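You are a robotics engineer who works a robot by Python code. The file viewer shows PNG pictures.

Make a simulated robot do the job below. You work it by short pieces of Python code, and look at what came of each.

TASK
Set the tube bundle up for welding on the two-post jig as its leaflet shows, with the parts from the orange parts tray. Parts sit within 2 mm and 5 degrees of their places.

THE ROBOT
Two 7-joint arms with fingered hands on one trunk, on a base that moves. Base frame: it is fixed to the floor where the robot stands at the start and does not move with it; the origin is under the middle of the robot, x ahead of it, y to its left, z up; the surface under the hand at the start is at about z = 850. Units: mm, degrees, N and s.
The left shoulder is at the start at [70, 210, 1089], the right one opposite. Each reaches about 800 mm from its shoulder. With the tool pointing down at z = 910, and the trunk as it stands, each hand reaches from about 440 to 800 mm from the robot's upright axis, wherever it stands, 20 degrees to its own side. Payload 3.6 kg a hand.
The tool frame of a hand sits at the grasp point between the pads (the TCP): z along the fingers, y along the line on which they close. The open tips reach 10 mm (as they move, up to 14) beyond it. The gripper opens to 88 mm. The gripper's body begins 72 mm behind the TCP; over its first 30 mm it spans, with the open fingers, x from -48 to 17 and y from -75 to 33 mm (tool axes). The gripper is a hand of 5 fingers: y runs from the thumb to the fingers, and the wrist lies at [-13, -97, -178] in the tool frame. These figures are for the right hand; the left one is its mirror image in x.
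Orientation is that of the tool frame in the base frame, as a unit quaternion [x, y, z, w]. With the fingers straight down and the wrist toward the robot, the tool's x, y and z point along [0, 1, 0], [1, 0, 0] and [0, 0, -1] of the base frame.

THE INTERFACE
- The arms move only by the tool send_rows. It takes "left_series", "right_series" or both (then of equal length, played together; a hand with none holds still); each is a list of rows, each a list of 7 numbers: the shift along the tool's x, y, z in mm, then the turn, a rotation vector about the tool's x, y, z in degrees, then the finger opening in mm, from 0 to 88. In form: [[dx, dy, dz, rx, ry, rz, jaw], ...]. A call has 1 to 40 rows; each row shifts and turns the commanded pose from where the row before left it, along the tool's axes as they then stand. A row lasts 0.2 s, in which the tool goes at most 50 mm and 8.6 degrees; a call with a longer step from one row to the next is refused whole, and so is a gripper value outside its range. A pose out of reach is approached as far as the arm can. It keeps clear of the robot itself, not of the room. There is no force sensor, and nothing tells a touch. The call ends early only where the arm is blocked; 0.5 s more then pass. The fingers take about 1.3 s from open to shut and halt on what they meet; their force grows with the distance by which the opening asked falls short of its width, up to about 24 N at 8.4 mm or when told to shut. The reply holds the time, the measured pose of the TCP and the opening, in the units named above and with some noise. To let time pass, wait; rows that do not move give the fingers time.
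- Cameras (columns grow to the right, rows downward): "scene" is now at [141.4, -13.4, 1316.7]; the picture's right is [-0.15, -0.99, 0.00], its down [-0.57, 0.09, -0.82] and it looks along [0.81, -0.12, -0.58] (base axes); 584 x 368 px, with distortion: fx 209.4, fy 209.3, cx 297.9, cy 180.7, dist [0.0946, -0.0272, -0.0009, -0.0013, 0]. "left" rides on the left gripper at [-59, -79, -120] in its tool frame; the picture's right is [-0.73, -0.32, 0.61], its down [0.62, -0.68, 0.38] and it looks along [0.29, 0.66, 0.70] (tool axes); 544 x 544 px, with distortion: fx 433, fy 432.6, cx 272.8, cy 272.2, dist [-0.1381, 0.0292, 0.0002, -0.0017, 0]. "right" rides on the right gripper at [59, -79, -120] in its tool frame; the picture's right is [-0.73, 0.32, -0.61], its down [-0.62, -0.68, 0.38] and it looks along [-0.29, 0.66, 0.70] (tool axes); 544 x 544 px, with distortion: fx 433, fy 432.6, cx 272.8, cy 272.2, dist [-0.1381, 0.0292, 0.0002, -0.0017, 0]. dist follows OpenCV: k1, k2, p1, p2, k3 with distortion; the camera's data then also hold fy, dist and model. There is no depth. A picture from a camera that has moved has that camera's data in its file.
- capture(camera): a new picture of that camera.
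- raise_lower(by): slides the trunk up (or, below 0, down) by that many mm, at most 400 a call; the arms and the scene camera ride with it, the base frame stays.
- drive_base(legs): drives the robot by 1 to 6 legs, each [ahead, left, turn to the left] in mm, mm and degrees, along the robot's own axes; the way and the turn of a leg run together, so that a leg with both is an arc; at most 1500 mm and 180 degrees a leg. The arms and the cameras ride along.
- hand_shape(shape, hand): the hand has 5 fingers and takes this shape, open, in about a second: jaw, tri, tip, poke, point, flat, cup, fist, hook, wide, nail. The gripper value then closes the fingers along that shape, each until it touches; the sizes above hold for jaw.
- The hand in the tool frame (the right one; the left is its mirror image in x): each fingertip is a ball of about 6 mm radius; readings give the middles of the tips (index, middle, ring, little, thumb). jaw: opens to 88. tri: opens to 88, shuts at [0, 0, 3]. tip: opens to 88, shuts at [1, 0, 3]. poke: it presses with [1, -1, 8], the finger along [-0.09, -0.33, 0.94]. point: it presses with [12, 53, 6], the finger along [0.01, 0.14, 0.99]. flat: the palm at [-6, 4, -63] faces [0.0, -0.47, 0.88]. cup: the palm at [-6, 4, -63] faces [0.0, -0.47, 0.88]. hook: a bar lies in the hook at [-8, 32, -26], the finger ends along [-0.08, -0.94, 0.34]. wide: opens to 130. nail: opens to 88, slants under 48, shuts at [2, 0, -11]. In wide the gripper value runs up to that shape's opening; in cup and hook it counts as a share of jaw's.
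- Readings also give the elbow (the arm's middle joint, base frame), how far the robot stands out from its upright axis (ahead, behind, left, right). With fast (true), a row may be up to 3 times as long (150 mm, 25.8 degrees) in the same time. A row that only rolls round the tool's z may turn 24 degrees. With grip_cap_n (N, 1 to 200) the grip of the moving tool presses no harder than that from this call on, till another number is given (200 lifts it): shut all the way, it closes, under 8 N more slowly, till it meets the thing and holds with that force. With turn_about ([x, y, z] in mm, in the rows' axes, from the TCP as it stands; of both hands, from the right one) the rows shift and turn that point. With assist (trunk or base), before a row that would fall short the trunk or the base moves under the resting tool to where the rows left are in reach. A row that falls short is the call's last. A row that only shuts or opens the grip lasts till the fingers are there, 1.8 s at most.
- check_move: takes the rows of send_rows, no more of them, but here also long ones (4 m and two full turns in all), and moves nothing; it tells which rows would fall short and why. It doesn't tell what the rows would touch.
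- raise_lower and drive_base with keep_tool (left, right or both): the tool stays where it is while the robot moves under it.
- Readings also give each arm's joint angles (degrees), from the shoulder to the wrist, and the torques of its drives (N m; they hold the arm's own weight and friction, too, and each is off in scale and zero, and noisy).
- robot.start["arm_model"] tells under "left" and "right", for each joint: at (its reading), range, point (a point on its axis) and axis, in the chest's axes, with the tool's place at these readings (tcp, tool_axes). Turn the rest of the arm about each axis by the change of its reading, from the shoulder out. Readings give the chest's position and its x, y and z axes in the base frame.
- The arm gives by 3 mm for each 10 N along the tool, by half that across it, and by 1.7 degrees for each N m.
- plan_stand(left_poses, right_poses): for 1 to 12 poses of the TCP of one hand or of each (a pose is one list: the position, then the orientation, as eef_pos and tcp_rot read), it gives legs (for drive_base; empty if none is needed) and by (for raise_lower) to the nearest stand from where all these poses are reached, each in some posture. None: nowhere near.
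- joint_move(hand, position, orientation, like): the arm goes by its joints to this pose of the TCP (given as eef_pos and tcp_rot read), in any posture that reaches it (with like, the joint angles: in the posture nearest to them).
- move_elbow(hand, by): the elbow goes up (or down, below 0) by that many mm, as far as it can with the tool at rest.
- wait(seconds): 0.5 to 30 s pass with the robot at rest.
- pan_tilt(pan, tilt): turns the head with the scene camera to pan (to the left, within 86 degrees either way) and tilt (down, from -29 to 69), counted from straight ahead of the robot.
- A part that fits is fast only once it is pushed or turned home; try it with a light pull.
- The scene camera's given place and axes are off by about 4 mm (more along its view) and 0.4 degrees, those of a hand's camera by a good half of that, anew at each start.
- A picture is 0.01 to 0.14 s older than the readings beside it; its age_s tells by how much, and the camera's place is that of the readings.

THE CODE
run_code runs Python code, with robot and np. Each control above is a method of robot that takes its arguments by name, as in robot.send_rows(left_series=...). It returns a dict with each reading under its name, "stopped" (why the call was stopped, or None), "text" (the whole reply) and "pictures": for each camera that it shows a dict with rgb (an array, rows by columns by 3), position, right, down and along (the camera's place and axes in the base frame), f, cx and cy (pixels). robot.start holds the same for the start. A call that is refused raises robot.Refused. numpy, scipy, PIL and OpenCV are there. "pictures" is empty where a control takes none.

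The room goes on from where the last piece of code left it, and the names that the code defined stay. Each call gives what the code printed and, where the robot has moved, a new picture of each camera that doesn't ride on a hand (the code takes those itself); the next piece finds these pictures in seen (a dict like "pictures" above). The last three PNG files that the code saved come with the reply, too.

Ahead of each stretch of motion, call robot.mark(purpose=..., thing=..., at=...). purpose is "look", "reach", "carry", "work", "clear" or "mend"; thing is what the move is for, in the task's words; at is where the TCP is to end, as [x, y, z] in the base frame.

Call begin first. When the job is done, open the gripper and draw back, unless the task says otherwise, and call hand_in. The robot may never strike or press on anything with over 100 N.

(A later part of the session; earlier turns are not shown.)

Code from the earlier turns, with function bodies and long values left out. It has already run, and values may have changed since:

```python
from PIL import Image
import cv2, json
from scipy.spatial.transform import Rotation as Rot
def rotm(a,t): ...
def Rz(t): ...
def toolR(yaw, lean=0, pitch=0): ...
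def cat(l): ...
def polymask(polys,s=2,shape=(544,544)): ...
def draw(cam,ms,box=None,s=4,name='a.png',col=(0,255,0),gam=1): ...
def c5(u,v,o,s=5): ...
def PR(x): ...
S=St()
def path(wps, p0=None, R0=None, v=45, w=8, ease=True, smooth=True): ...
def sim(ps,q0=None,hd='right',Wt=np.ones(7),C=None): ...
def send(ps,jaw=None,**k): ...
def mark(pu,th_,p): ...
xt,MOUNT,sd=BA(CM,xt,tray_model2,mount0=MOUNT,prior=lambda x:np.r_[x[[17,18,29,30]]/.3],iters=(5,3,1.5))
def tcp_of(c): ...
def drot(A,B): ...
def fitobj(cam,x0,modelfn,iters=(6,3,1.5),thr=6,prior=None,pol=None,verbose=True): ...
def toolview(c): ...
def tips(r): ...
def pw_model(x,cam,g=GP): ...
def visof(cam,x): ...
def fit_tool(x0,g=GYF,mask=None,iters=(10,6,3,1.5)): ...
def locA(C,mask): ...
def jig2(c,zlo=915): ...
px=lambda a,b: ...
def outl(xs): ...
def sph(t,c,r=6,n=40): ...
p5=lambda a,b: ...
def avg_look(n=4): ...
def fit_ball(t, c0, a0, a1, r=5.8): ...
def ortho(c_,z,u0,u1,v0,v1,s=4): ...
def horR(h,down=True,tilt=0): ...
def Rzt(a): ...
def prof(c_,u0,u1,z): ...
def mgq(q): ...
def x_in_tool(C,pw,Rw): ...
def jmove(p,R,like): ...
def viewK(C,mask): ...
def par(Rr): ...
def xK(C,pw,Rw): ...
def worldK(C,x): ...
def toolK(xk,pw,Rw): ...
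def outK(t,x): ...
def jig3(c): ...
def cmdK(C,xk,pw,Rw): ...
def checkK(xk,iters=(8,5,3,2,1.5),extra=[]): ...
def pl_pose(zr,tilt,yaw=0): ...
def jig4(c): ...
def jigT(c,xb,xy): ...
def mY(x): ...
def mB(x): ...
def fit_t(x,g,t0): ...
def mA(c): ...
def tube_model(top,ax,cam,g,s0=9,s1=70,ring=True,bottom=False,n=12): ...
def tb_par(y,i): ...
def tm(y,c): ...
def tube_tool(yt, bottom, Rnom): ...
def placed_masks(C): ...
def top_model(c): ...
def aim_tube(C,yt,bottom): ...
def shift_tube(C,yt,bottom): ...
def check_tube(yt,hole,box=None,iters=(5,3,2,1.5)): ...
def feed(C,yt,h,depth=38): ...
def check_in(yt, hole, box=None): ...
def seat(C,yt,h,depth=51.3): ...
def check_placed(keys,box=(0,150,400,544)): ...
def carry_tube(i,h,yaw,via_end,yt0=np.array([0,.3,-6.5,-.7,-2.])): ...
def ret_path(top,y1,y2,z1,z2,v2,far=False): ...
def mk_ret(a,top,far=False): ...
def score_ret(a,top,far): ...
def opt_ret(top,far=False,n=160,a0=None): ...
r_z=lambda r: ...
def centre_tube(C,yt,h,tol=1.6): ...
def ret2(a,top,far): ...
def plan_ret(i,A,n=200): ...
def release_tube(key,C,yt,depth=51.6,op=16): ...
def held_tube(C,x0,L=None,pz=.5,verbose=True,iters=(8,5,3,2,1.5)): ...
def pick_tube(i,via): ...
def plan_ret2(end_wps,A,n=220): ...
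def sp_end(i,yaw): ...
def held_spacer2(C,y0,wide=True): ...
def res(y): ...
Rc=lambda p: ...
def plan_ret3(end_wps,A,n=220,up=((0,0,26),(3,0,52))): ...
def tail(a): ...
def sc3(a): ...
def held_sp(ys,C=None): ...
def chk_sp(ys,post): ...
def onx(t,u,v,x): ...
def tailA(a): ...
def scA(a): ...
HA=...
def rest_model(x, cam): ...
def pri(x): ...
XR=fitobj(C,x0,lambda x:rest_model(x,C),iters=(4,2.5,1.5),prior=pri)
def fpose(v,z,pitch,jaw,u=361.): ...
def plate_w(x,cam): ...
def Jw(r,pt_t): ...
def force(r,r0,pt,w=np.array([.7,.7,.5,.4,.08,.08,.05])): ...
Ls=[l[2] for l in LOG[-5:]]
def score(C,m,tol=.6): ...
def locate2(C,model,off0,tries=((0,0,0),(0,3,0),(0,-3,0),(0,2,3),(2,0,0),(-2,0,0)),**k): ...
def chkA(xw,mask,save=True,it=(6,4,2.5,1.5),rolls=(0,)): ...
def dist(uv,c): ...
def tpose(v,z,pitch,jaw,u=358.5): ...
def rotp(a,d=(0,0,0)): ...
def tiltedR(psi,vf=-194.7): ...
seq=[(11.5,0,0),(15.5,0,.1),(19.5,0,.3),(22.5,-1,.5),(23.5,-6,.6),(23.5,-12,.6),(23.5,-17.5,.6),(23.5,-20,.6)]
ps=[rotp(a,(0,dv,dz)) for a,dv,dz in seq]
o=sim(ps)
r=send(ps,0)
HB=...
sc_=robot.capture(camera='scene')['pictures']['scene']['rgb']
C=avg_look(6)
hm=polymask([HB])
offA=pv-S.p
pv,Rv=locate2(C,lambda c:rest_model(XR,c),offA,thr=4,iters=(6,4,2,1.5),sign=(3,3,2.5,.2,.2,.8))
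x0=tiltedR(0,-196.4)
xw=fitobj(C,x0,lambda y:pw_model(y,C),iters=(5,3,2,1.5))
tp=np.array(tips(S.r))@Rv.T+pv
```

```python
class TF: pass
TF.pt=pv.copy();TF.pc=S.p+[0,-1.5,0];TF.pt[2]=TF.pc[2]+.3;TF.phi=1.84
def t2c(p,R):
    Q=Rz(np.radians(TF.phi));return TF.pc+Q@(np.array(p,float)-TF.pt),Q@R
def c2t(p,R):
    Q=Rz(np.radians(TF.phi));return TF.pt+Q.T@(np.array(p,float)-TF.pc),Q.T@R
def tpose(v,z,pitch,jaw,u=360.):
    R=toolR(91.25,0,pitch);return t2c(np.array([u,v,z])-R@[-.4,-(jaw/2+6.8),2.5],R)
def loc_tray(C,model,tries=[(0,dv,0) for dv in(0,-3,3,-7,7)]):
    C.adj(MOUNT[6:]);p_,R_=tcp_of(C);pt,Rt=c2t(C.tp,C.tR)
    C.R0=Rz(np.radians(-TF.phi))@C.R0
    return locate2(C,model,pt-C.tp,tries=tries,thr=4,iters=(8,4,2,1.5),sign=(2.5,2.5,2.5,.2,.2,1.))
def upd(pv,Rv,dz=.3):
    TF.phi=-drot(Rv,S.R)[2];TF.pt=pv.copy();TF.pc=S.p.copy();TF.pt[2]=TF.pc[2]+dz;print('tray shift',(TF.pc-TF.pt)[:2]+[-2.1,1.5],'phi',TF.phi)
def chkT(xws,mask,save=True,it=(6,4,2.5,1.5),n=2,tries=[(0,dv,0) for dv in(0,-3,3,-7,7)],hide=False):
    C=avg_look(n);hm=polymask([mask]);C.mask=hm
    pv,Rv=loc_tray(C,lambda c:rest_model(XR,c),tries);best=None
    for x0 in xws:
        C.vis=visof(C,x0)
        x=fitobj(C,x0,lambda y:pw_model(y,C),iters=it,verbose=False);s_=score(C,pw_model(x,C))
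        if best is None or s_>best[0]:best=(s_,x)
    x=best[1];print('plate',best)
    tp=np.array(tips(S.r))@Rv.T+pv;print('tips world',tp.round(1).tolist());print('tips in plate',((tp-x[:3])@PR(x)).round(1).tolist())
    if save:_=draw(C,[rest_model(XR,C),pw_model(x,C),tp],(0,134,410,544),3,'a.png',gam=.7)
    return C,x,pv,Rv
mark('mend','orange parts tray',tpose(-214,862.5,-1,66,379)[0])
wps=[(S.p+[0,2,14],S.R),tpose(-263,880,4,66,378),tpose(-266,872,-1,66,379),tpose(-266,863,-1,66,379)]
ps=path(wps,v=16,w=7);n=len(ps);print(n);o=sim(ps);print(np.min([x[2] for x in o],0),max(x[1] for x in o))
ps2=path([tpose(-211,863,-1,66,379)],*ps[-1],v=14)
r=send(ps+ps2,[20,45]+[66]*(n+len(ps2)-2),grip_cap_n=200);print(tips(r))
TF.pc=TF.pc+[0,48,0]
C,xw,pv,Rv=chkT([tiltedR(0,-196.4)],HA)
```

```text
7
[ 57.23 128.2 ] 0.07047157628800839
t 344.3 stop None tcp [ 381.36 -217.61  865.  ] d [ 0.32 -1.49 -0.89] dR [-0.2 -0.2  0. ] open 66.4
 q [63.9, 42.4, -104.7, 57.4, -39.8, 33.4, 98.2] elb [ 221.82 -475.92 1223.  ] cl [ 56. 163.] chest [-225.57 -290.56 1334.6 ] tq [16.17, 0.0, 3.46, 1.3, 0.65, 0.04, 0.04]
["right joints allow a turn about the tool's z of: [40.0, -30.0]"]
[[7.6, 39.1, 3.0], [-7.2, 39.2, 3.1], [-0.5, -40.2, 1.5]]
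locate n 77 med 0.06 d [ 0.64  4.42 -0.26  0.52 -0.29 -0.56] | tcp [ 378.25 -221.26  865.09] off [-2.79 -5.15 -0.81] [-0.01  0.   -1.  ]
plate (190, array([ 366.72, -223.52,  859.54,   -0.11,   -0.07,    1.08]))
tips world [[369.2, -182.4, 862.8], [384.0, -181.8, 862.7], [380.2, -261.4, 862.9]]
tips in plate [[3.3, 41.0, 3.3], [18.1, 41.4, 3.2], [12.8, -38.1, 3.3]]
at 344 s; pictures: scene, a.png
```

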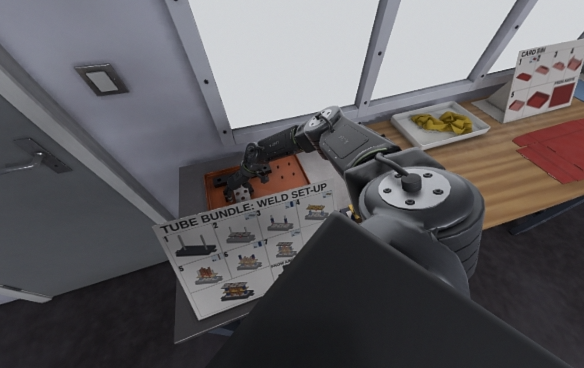

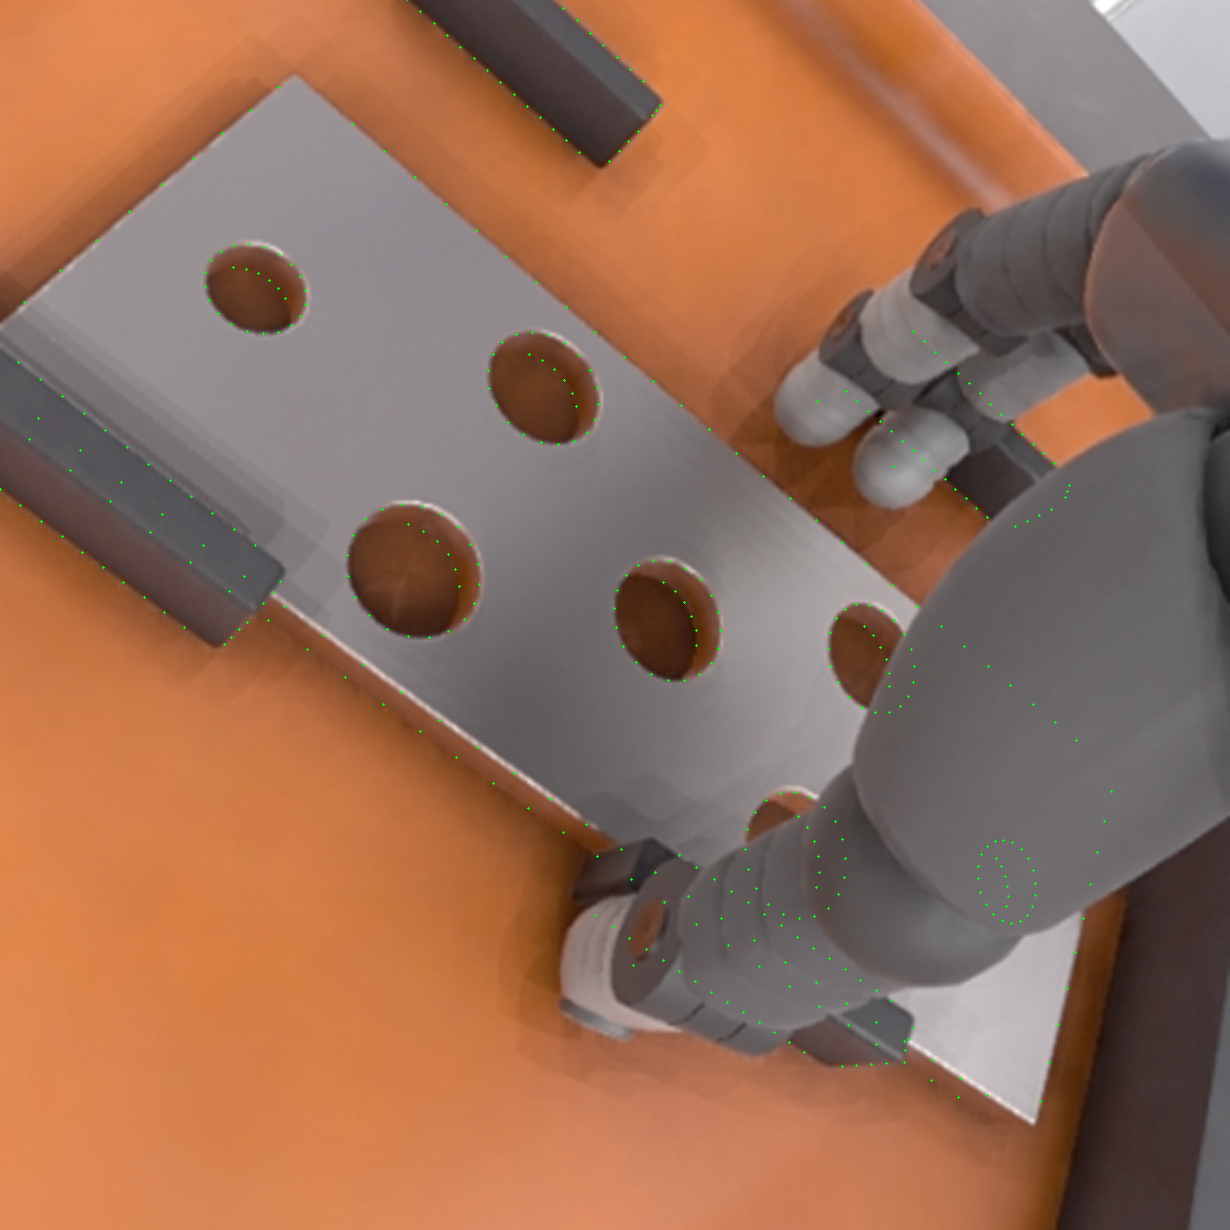

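```python
upd(pv,Rv);TF.pt[1]+=1.3
mark('mend','steel plate (top tube sheet): lift its edge',tpose(-251,858,-2.7,74,362)[0])
seq=[(-265.5,863,-1.5,70,374),(-264,862,-2.2,74,363),(-258,859.5,-2.7,74,362),(-254,858.4,-2.7,74,362),(-251,858.2,-2.7,74,362),(-251,857.3,-2.7,74,362)]
r=send([tpose(*s_) for s_ in seq],[s_[3] for s_ in seq]);print(tips(r))
C,xw,pv,Rv=chkT([tiltedR(0,-195)],HA,save=False)
```

```text
tray shift [0.69 6.65] phi 1.0019523493023361
t 346.0 stop None tcp [ 362.38 -205.05  863.2 ] d [-0.84 -1.2   1.64] dR [-0.5 -0.3  0. ] open 74.9
 q [63.8, 43.2, -105.7, 62.6, -40.4, 28.3, 100.7] elb [ 224.78 -480.79 1220.2 ] cl [ 51. 147.] chest [-227.89 -289.9  1334.5 ] tq [14.12, 0.12, 2.52, 2.01, 0.32, -0.03, 0.14]
["right joints allow a turn about the tool's z of: [30.0, -40.0]"]
[[7.6, 43.0, 3.9], [-6.9, 43.2, 3.0], [-0.4, -48.0, 1.4]]
locate n 102 med 0.07 d [ 0.31  0.42 -1.14  0.11  0.1   0.12] | tcp [ 360.79 -208.03  862.87] off [-2.43 -4.18  1.31] [-0.25 -0.13 -1.14]
plate (159, array([ 366.7 , -222.69,  859.41,    0.27,    0.07,    1.08]))
tips world [[352.4, -165.1, 860.8], [366.9, -164.6, 861.7], [362.1, -255.9, 859.4]]
tips in plate [[-13.2, 57.9, 1.1], [1.2, 58.1, 2.0], [-5.2, -33.1, 0.2]]
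at 346 s; pictures: scene
```

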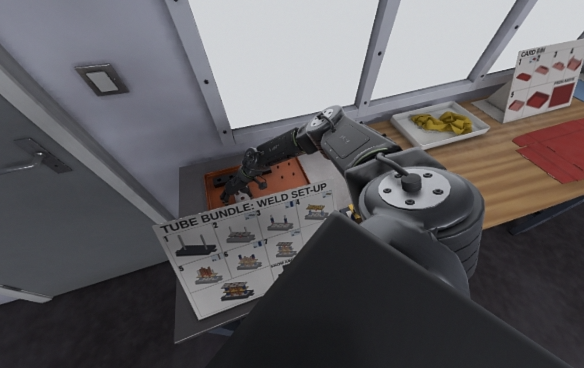

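```python
r=send([tpose(-250.5,857.2,-3.6,74,362)],74)
r=send([(S.p,S.R)],12,grip_cap_n=12);print(tips(r))
r=send([(S.p,S.R)],12,grip_cap_n=12);print(tips(r))
C,xw,pv,Rv=chkT([tiltedR(0,-195)],HA)
force(r,Ls[0],[0,-43,5])
```

```text
t 347.0 stop None tcp [ 362.39 -205.19  863.8 ] d [-0.82 -1.76  1.65] dR [-0.8 -0.1  0. ] open 75.2
 q [63.3, 43.3, -104.8, 62.3, -39.8, 29.0, 99.8] elb [ 220.75 -478.42 1218.4 ] cl [ 51. 148.] chest [-226.87 -291.17 1335.  ] tq [12.67, 0.14, 2.12, 2.01, 0.34, -0.01, 0.12]
["right joints allow a turn about the tool's z of: [180.0, -40.0]"]
t 347.8 stop None tcp [ 363.25 -203.56  864.1 ] d [ 0.04 -0.13  1.95] dR [-0.6 -0.1 -0.1] open 52.5
 q [63.1, 43.3, -104.5, 62.3, -39.7, 28.9, 99.6] elb [ 221.43 -483.19 1215.9 ] cl [ 50. 148.] chest [-227.51 -289.45 1334.9 ] tq [11.41, 2.31, 2.18, 0.76, 0.07, 0.02, -0.01]
["right joints allow a turn about the tool's z of: [180.0, -40.0]"]
[[8.1, 21.2, 4.9], [-6.5, 21.0, 3.1], [0.3, -46.8, 1.0]]
t 348.7 stop None tcp [ 362.12 -203.65  865.  ] d [-1.09 -0.23  2.85] dR [ 0.2 -0.1 -0.1] open 50.4
 q [62.7, 43.6, -103.8, 62.5, -39.2, 28.9, 98.7] elb [ 222.37 -482.55 1216.9 ] cl [ 48. 146.] chest [-229.39 -290.74 1334.  ] tq [9.36, -0.27, 1.39, 1.65, -0.01, 0.17, -0.03]
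["right joints allow a turn about the tool's z of: [180.0, -40.0]"]
[[6.6, 15.7, 1.9], [-8.5, 18.4, 1.6], [0.1, -41.2, 2.8]]
locate n 99 med 0.16 d [ 1.43  0.72 -2.15  0.69  0.2   0.33] | tcp [ 360.71 -206.95  865.26] off [-2.51 -3.52  3.12] [ 0.82  0.1  -0.98]
plate (46, array([ 367.08, -222.95,  860.18,   -0.33,    1.21,   -0.15]))
tips world [[353.8, -191.3, 864.6], [368.8, -188.3, 865.1], [361.5, -247.8, 859.3]]
tips in plate [[-13.5, 31.6, 4.3], [1.5, 34.6, 5.1], [-5.5, -24.9, -1.1]]
F on world [ -1.1   2.  -10.5] sd [0.3 0.8 1.3] res [-1.07  1.5   1.2   1.37 -0.1  -0.02 -0.02]
at 349 s; pictures: scene, a.png
```

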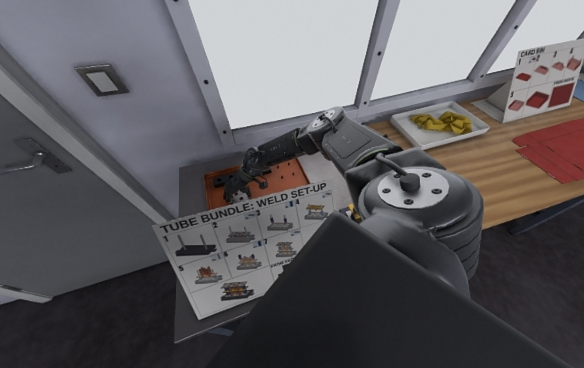

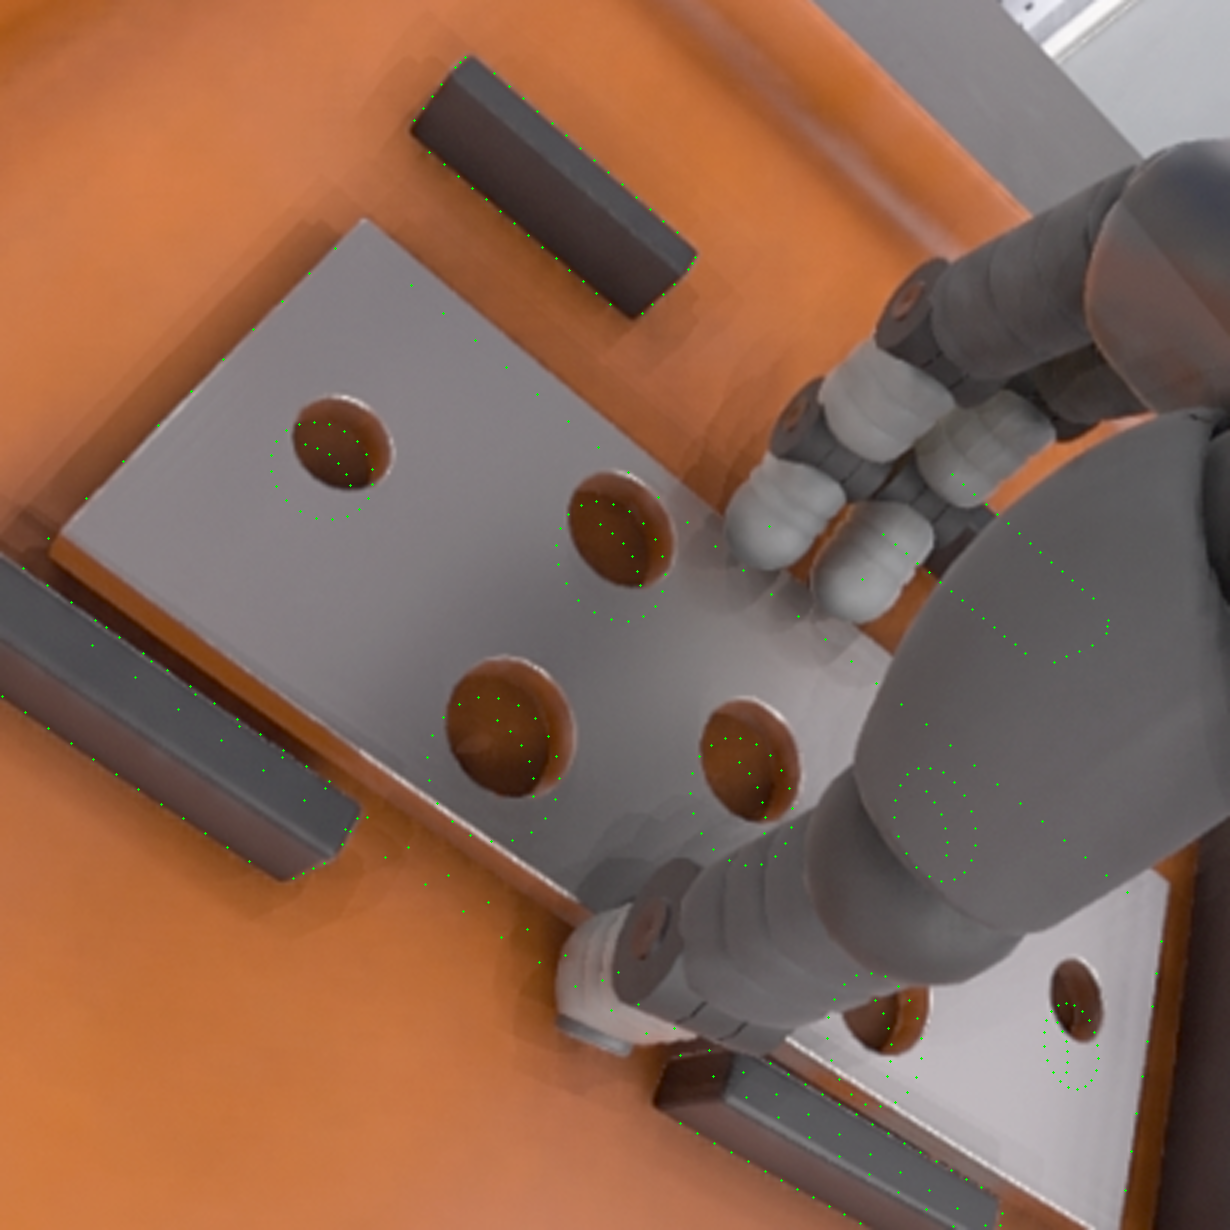

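```python
C,xw,pv,Rv=chkT([tiltedR(0,-190)+[0,0,0,0,0,d] for d in(0,1.5,-1.5)],HA,n=4)
t=toolview(C);print(drot(Rv,c2t(S.p,S.R)[1]))
for nm,uv,x_ in (('index',(768,525),7),('middle',(857,575),-7.5)):
    p_=onx(t,*c5(*uv,(0,134),3),x_);print(nm,p_,((pv+Rv@p_)-xw[:3])@PR(xw))
print(onx(t,*c5(651,925,(0,134),3),9))
```

```text
locate n 99 med 0.16 d [ 1.34  0.8  -2.07  0.71  0.22  0.36] | tcp [ 360.7  -206.9   865.17] off [-2.52 -3.48  3.02] [ 0.86  0.11 -1.  ]
plate (208, array([ 366.83, -216.9 ,  858.81,    0.01,    0.2 ,    0.29]))
tips world [[353.8, -191.2, 864.5], [368.8, -188.3, 865.0], [361.5, -247.8, 859.2]]
tips in plate [[-13.0, 25.7, 5.6], [2.1, 28.6, 6.2], [-5.5, -30.8, 0.3]]
[0.86 0.1  0.01]
index [ 7.   15.33  1.29] [-13.36  25.3    6.22]
middle [-7.5  18.24  1.35] [ 1.09 28.45  6.42]
[  9.   -43.01 -18.58]
at 349 s; pictures: a.png
```

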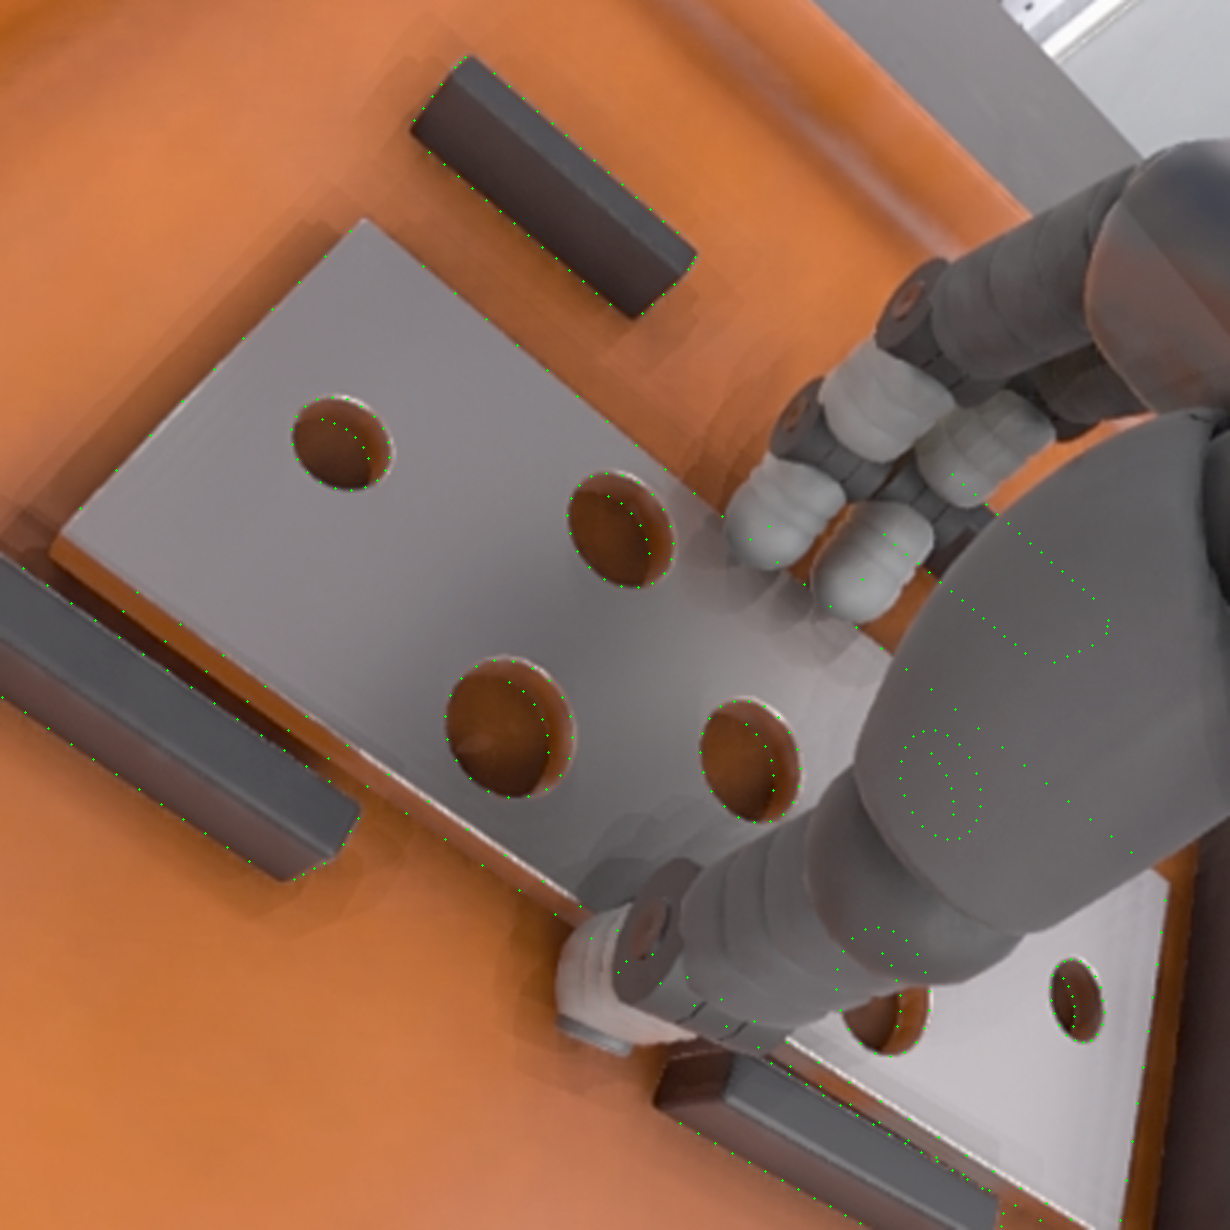

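```python
seq=[(-250,863,-3.6,74,362),(-251,864,-3.3,78,362),(-251.3,860,-3.2,78,362),(-249.8,858.3,-3.2,78,362)]
r=send([tpose(-250.5,861.5,-3.6,74,362)]+[tpose(*s_) for s_ in seq],[60]+[s_[3] for s_ in seq],grip_cap_n=3);print(tips(r))
r=send([(S.p,S.R)],0,grip_cap_n=3);print(tips(r))
C,xw,pv,Rv=chkT([xw],HA)
```

```text
t 350.3 stop None tcp [ 363.06 -200.38  863.  ] d [-0.06  0.31 -0.05] dR [ 0.1 -0.2  0. ] open 82.7
 q [62.9, 43.0, -104.2, 62.1, -39.5, 28.8, 99.2] elb [ 220.67 -477.44 1214.5 ] cl [ 50. 149.] chest [-226.3  -289.42 1334.7 ] tq [14.86, 1.02, 2.48, 1.22, 0.2, -0.06, 0.05]
["right joints allow a turn about the tool's z of: [180.0, -40.0]"]
[[7.6, 42.9, 4.6], [-7.0, 44.4, 2.4], [-0.5, -50.4, 1.0]]
t 351.2 stop None tcp [ 362.78 -200.4   863.4 ] d [-0.34  0.29  0.35] dR [-0.1  0.   0.1] open 73.5
 q [63.1, 42.9, -104.5, 62.1, -39.7, 28.9, 99.6] elb [ 224.61 -480.52 1217.9 ] cl [ 50. 148.] chest [-226.71 -289.59 1334.7 ] tq [14.42, 1.6, 2.39, 1.01, 0.24, -0.06, 0.1]
["right joints allow a turn about the tool's z of: [180.0, -40.0]"]
[[6.5, 38.0, 3.9], [-6.7, 38.6, 2.4], [0.5, -46.9, 1.6]]
locate n 97 med 0.14 d [-0.25  1.75  0.27  0.74  0.2   0.31] | tcp [ 360.7  -203.55  863.15] off [-2.43 -2.85  0.09] [ 0.71  0.29 -0.88]
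plate (213, array([ 366.9 , -216.43,  858.48,    0.55,    0.2 ,    0.18]))
tips world [[353.3, -165.5, 861.9], [366.5, -164.7, 863.4], [361.3, -250.2, 858.3]]
tips in plate [[-13.5, 51.0, 2.9], [-0.3, 51.8, 4.4], [-5.7, -33.8, 0.2]]
at 351 s; pictures: scene, a.png
```

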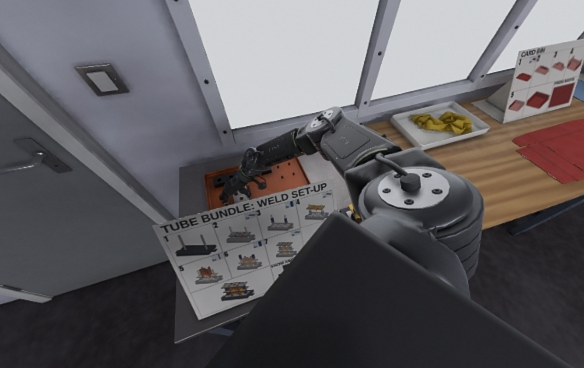

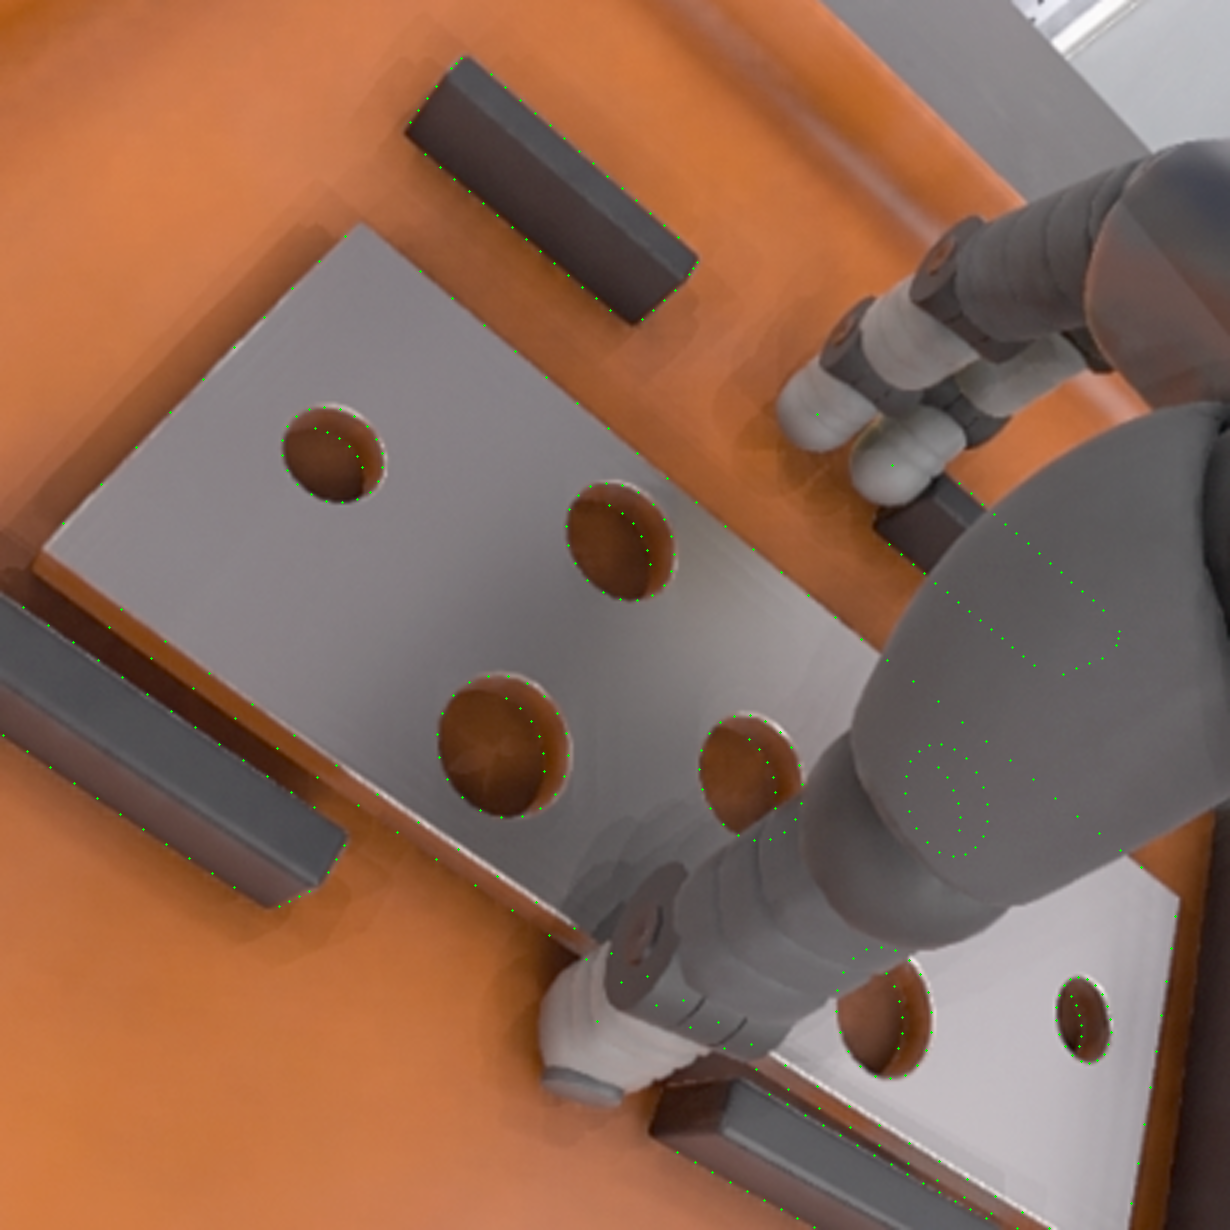

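```python
p_=S.p+[-1,-.5,1.5]
r=send([(p_,S.R)]*6,0,grip_cap_n=3);print(tips(r))
C,xw,pv,Rv=chkT([xw],HA)
```

```text
t 352.7 stop None tcp [ 362.57 -201.27  863.5 ] d [ 0.44 -0.08 -1.05] dR [-0.1  0.   0.1] open 68.0
 q [63.4, 43.3, -104.8, 62.8, -39.8, 28.5, 99.9] elb [ 222.28 -480.64 1216.7 ] cl [ 52. 147.] chest [-226.34 -289.78 1334.7 ] tq [14.52, 0.67, 2.64, 1.11, 0.32, 0.02, 0.11]
["right joints allow a turn about the tool's z of: [180.0, -40.0]"]
[[6.4, 36.1, 4.7], [-7.9, 36.0, 3.1], [-1.5, -44.4, 3.3]]
locate n 99 med 0.14 d [-0.8   2.18  0.3   0.72  0.27  0.37] | tcp [ 359.73 -204.45  864.18] off [-2.4  -3.25 -0.38] [ 0.75  0.31 -0.89]
plate (222, array([ 366.72, -214.99,  858.54,    0.52,    0.23,   -0.35]))
tips world [[352.5, -168.3, 862.0], [366.8, -168.1, 863.5], [362.2, -248.5, 857.8]]
tips in plate [[-14.6, 46.7, 3.0], [-0.3, 46.9, 4.6], [-4.3, -33.5, -0.4]]
at 353 s; pictures: scene, a.png
```

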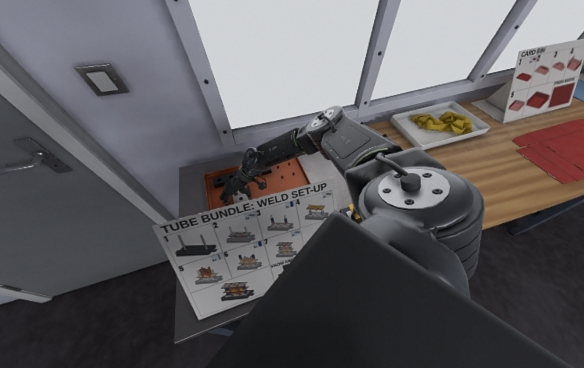

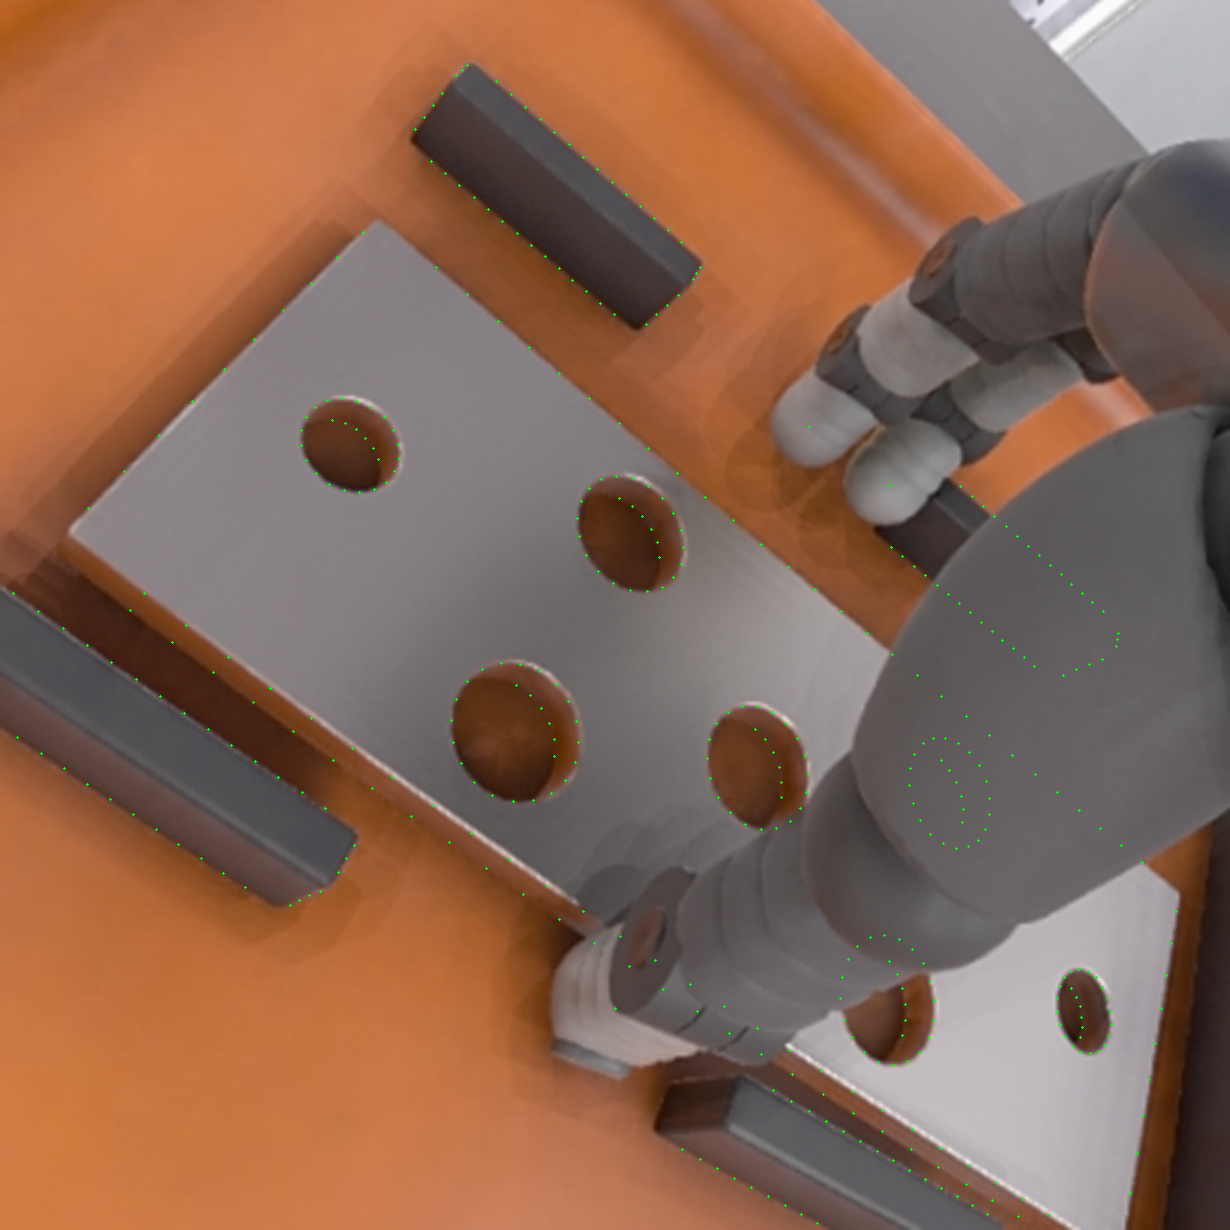

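```python
Rn=S.R@rotm([1,0,0],np.radians(1.1))
r=send([(S.p+[0,0,-1.1],Rn)],0,grip_cap_n=6)
r=send([(S.p,S.R)],0,grip_cap_n=6);print(tips(r))
C,xw,pv,Rv=chkT([xw,xw+[0,2,0,0,0,0]],HA);force(r,Ls[0],[0,-10,5])
```

```text
t 353.5 stop None tcp [ 362.67 -201.62  865.4 ] d [ 0.54 -0.43  1.95] dR [-0.4 -0.2 -0.1] open 60.7
 q [64.8, 42.7, -106.9, 62.8, -41.0, 28.3, 102.2] elb [ 223.67 -475.13 1222.1 ] cl [ 55. 147.] chest [-226.38 -289.35 1334.6 ] tq [13.82, 0.06, 2.74, 1.59, 0.27, -0.12, 0.09]
["right joints allow a turn about the tool's z of: [30.0, -40.0]"]
t 354.4 stop None tcp [ 362.63 -201.2   865.6 ] d [ 0.51 -0.    2.15] dR [-0.3 -0.2 -0.1] open 52.2
 q [64.8, 42.7, -106.9, 62.9, -41.1, 28.2, 102.3] elb [ 223.67 -475.13 1222.1 ] cl [ 55. 146.] chest [-226.52 -289.37 1334.5 ] tq [12.7, 0.88, 2.46, 1.13, 0.24, -0.09, -0.05]
["right joints allow a turn about the tool's z of: [30.0, -40.0]"]
[[7.6, 26.5, 2.9], [-6.9, 26.7, 3.2], [0.6, -36.7, 2.8]]
locate n 98 med 0.2 d [-0.05  1.44 -0.78  0.55  0.28  0.08] | tcp [ 359.91 -204.81  864.51] off [-2.21 -3.61  1.06] [ 0.16 -0.02 -0.88]
plate (53, array([ 366.86, -213.98,  860.18,    0.18,    0.89,   -2.12]))
tips world [[351.7, -178.4, 862.7], [366.2, -177.8, 862.4], [360.2, -241.4, 860.3]]
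tips in plate [[-16.5, 35.0, 2.1], [-2.1, 36.1, 2.0], [-5.6, -27.6, 0.1]]
F on world [ 0.1  2.2 -4.2] sd [0.3 0.8 1.3] res [-1.06  2.15  0.37  1.07  0.03 -0.06 -0.01]
at 354 s; pictures: scene, a.png
```

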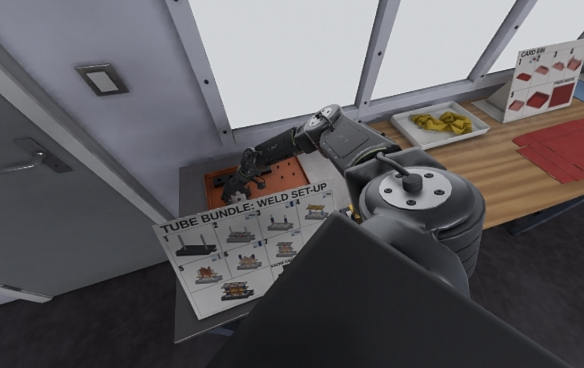

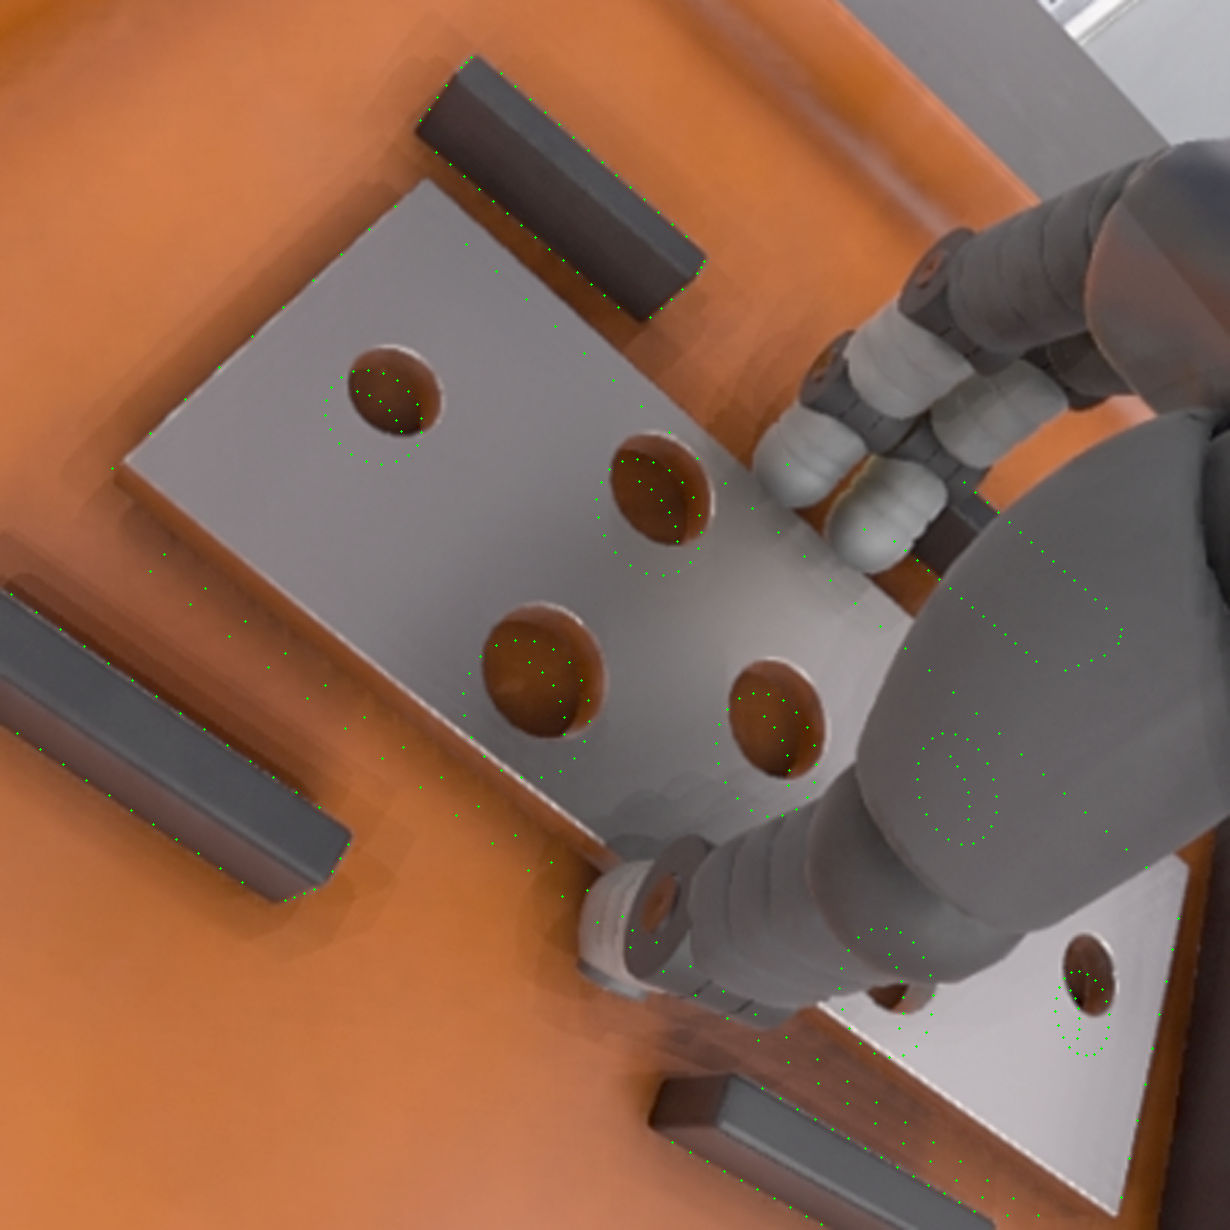

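```python
C,xw,pv,Rv=chkT([xw+[0,d,-1,0,-.7,0] for d in(4,6)],HA,n=4)
t=toolview(C);print('IP',onx(t,*c5(661,900,(0,134),3),9))
```

```text
locate n 98 med 0.2 d [-0.04  1.43 -0.79  0.54  0.27  0.08] | tcp [ 359.91 -204.81  864.52] off [-2.22 -3.62  1.07] [ 0.15 -0.02 -0.88]
plate (195, array([ 366.82, -208.46,  859.22,    0.38,    0.01,   -2.06]))
tips world [[351.7, -178.4, 862.7], [366.2, -177.9, 862.4], [360.2, -241.4, 860.3]]
tips in plate [[-16.2, 29.5, 3.2], [-1.8, 30.6, 3.0], [-5.4, -33.1, 1.3]]
IP [  9.   -40.53 -18.38]
at 354 s; pictures: a.png
```

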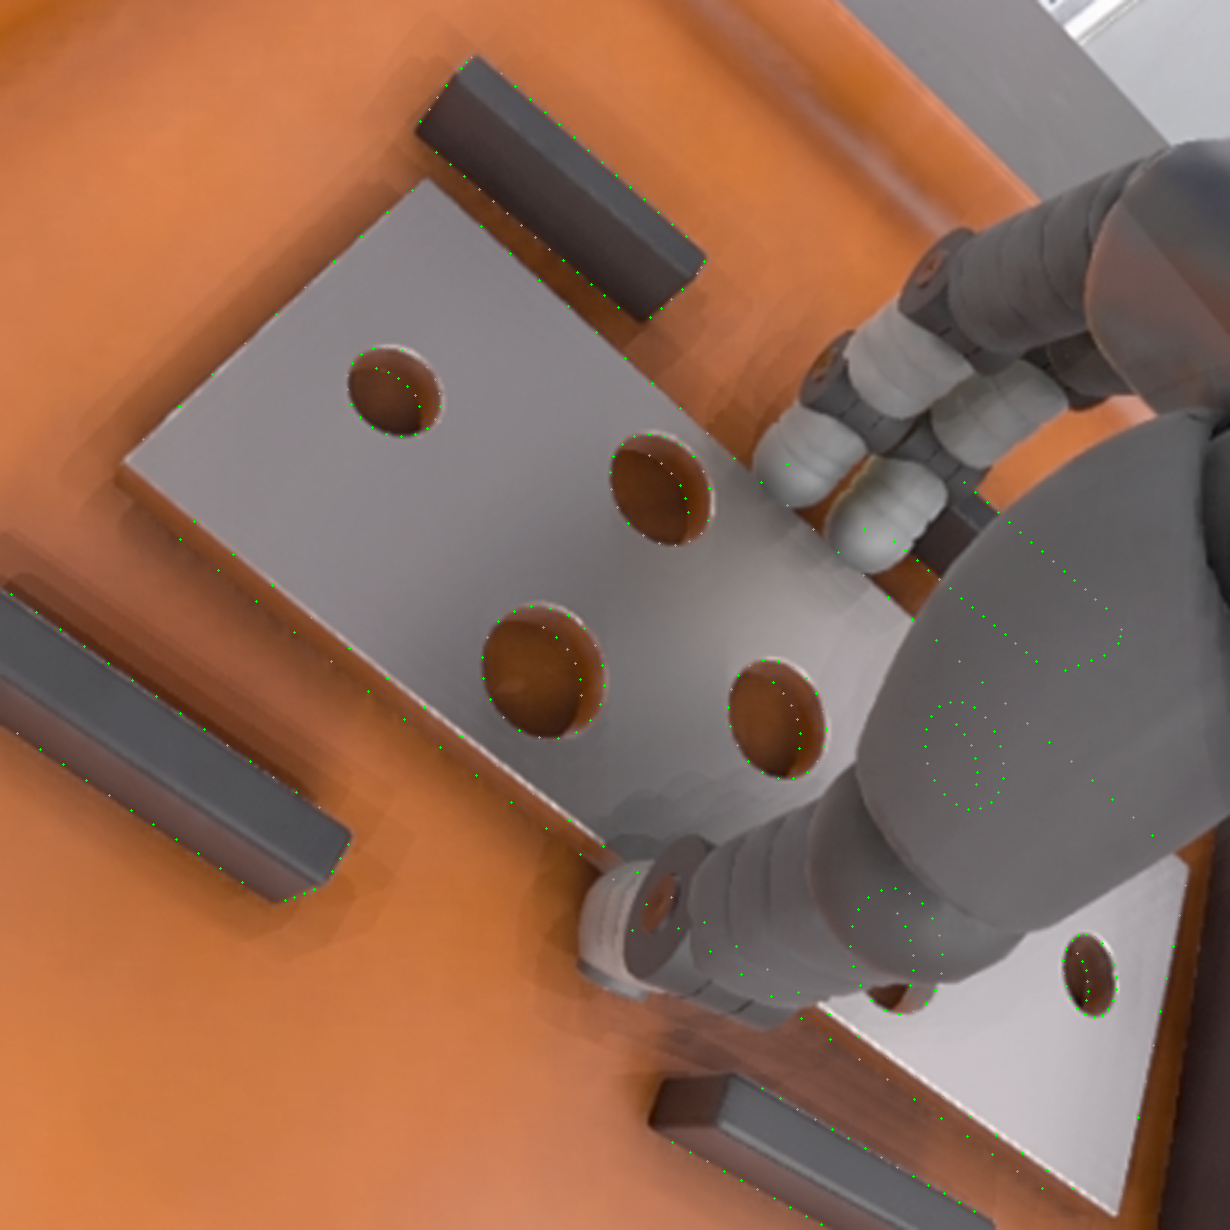

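```python
TF.phi=.9;TF.pc=S.p.copy();TF.pt=pv+[0,0,-1.0];TF.pt[2]=S.p[2]+.1
Rn=Rz(np.radians(1.5))@S.R
r=send(path([(S.p+[0,-16.5,.3],Rn)],v=7),0,grip_cap_n=6);print(tips(r))
C,xw,pv,Rv=chkT([tiltedR(0,-196),tiltedR(0,-194)],HA,save=False)
```

```text
t 355.8 stop None tcp [ 361.18 -217.14  867.1 ] d [-0.95  0.56  3.35] dR [ 0.4 -0.1 -0.1] open 44.3
 q [63.4, 45.3, -104.6, 63.8, -40.0, 30.1, 98.2] elb [ 220.24 -490.32 1220.3 ] cl [ 52. 146.] chest [-229.04 -288.93 1334.9 ] tq [10.25, 3.33, 0.65, 0.21, -0.42, 0.21, 0.0]
["right joints allow a turn about the tool's z of: [30.0, -40.0]"]
[[6.9, 25.8, 3.3], [-6.7, 28.3, 3.0], [-0.5, -31.4, 3.1]]
locate n 107 med 0.17 d [ 0.61 -0.68 -2.76  0.18  0.23  0.14] | tcp [ 359.03 -219.05  866.83] off [-3.1  -1.36  3.08] [ 0.9   0.02 -1.09]
plate (180, array([ 365.7 , -218.22,  859.25,    0.13,   -0.02,   -0.26]))
tips world [[350.9, -193.5, 864.9], [364.4, -190.4, 865.3], [361.0, -250.2, 862.1]]
tips in plate [[-14.9, 24.7, 5.6], [-1.4, 27.9, 6.0], [-4.6, -32.0, 2.9]]
at 356 s; pictures: scene
```

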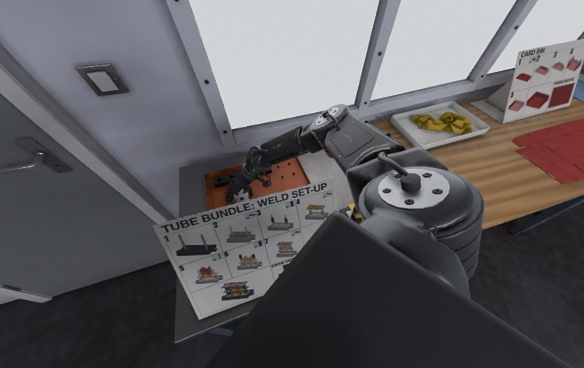

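```python
TF.phi=1.05;TF.pc=S.p.copy();TF.pt=np.array([pv[0]+.4,pv[1]-2,S.p[2]+.1])
def fp2(v,z,pitch,jaw,u=361.):
    R=toolR(91.25,0,pitch);return t2c(np.array([u,v,z])-R@[0,jaw/2+5.7,3.4],R)
ps=[(S.p+[0,0,6],S.R),fp2(-186,867,0,72),fp2(-184.5,863,1.5,72),fp2(-187,860.8,1.5,72),fp2(-191,860.6,1.5,72),fp2(-193.5,860.6,1.5,72),
    tpose(-272,863,-1,72,361),tpose(-262,861,-2.5,72,361),tpose(-256,858.4,-2.8,72,361),tpose(-253,858.5,-2.8,72,361),tpose(-251,858.2,-2.8,72,361),tpose(-251,857.3,-2.8,72,361)]
r=send(ps,[58]+[72]*(len(ps)-1),grip_cap_n=8);print(tips(r))
C,xw,pv,Rv=chkT([tiltedR(0,-196),tiltedR(0,-193)],HA);force(r,Ls[0],[0,-43,5])
Rr=Rv.T@PR(xw);pl=Rv.T@(xw[:3]-pv)
for p_ in ([0,16.8,3.4],[0,-46,2.3]):print(Rr.T@(np.array(p_)-pl))
```

```text
t 358.9 stop None tcp [ 361.51 -206.54  864.3 ] d [-0.62 -1.51  2.51] dR [-0.3 -0.1  0.1] open 71.5
 q [63.7, 43.5, -105.5, 62.9, -40.4, 28.6, 100.4] elb [ 224.4  -479.69 1221.5 ] cl [ 50. 146.] chest [-229.12 -291.35 1333.7 ] tq [12.8, 0.51, 2.25, 1.28, 0.2, 0.0, 0.12]
["right joints allow a turn about the tool's z of: [180.0, -40.0]"]
[[6.8, 41.1, 2.0], [-6.8, 41.5, 3.3], [-0.2, -45.8, 2.2]]
locate n 102 med 0.09 d [ 0.55  0.44 -2.04  0.16  0.03  0.15] | tcp [ 359.53 -209.57  863.54] off [-2.6  -4.54  1.76] [-0.2   0.03 -0.97]
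plate (189, array([ 366.23, -221.6 ,  859.31,   -0.07,    0.08,    0.34]))
tips world [[351.8, -168.6, 863.4], [365.4, -167.8, 862.1], [360.8, -255.2, 859.3]]
tips in plate [[-14.1, 53.1, 4.1], [-0.5, 53.8, 2.9], [-5.6, -33.6, -0.1]]
F on world [-0.8  1.4 -4. ] sd [0.3 0.7 1.3] res [-0.62  1.68  0.36  1.04 -0.08 -0.13  0.11]
[-6.92 29.    1.62]
[ -5.84 -33.77  -0.2 ]
at 359 s; pictures: scene, a.png
```

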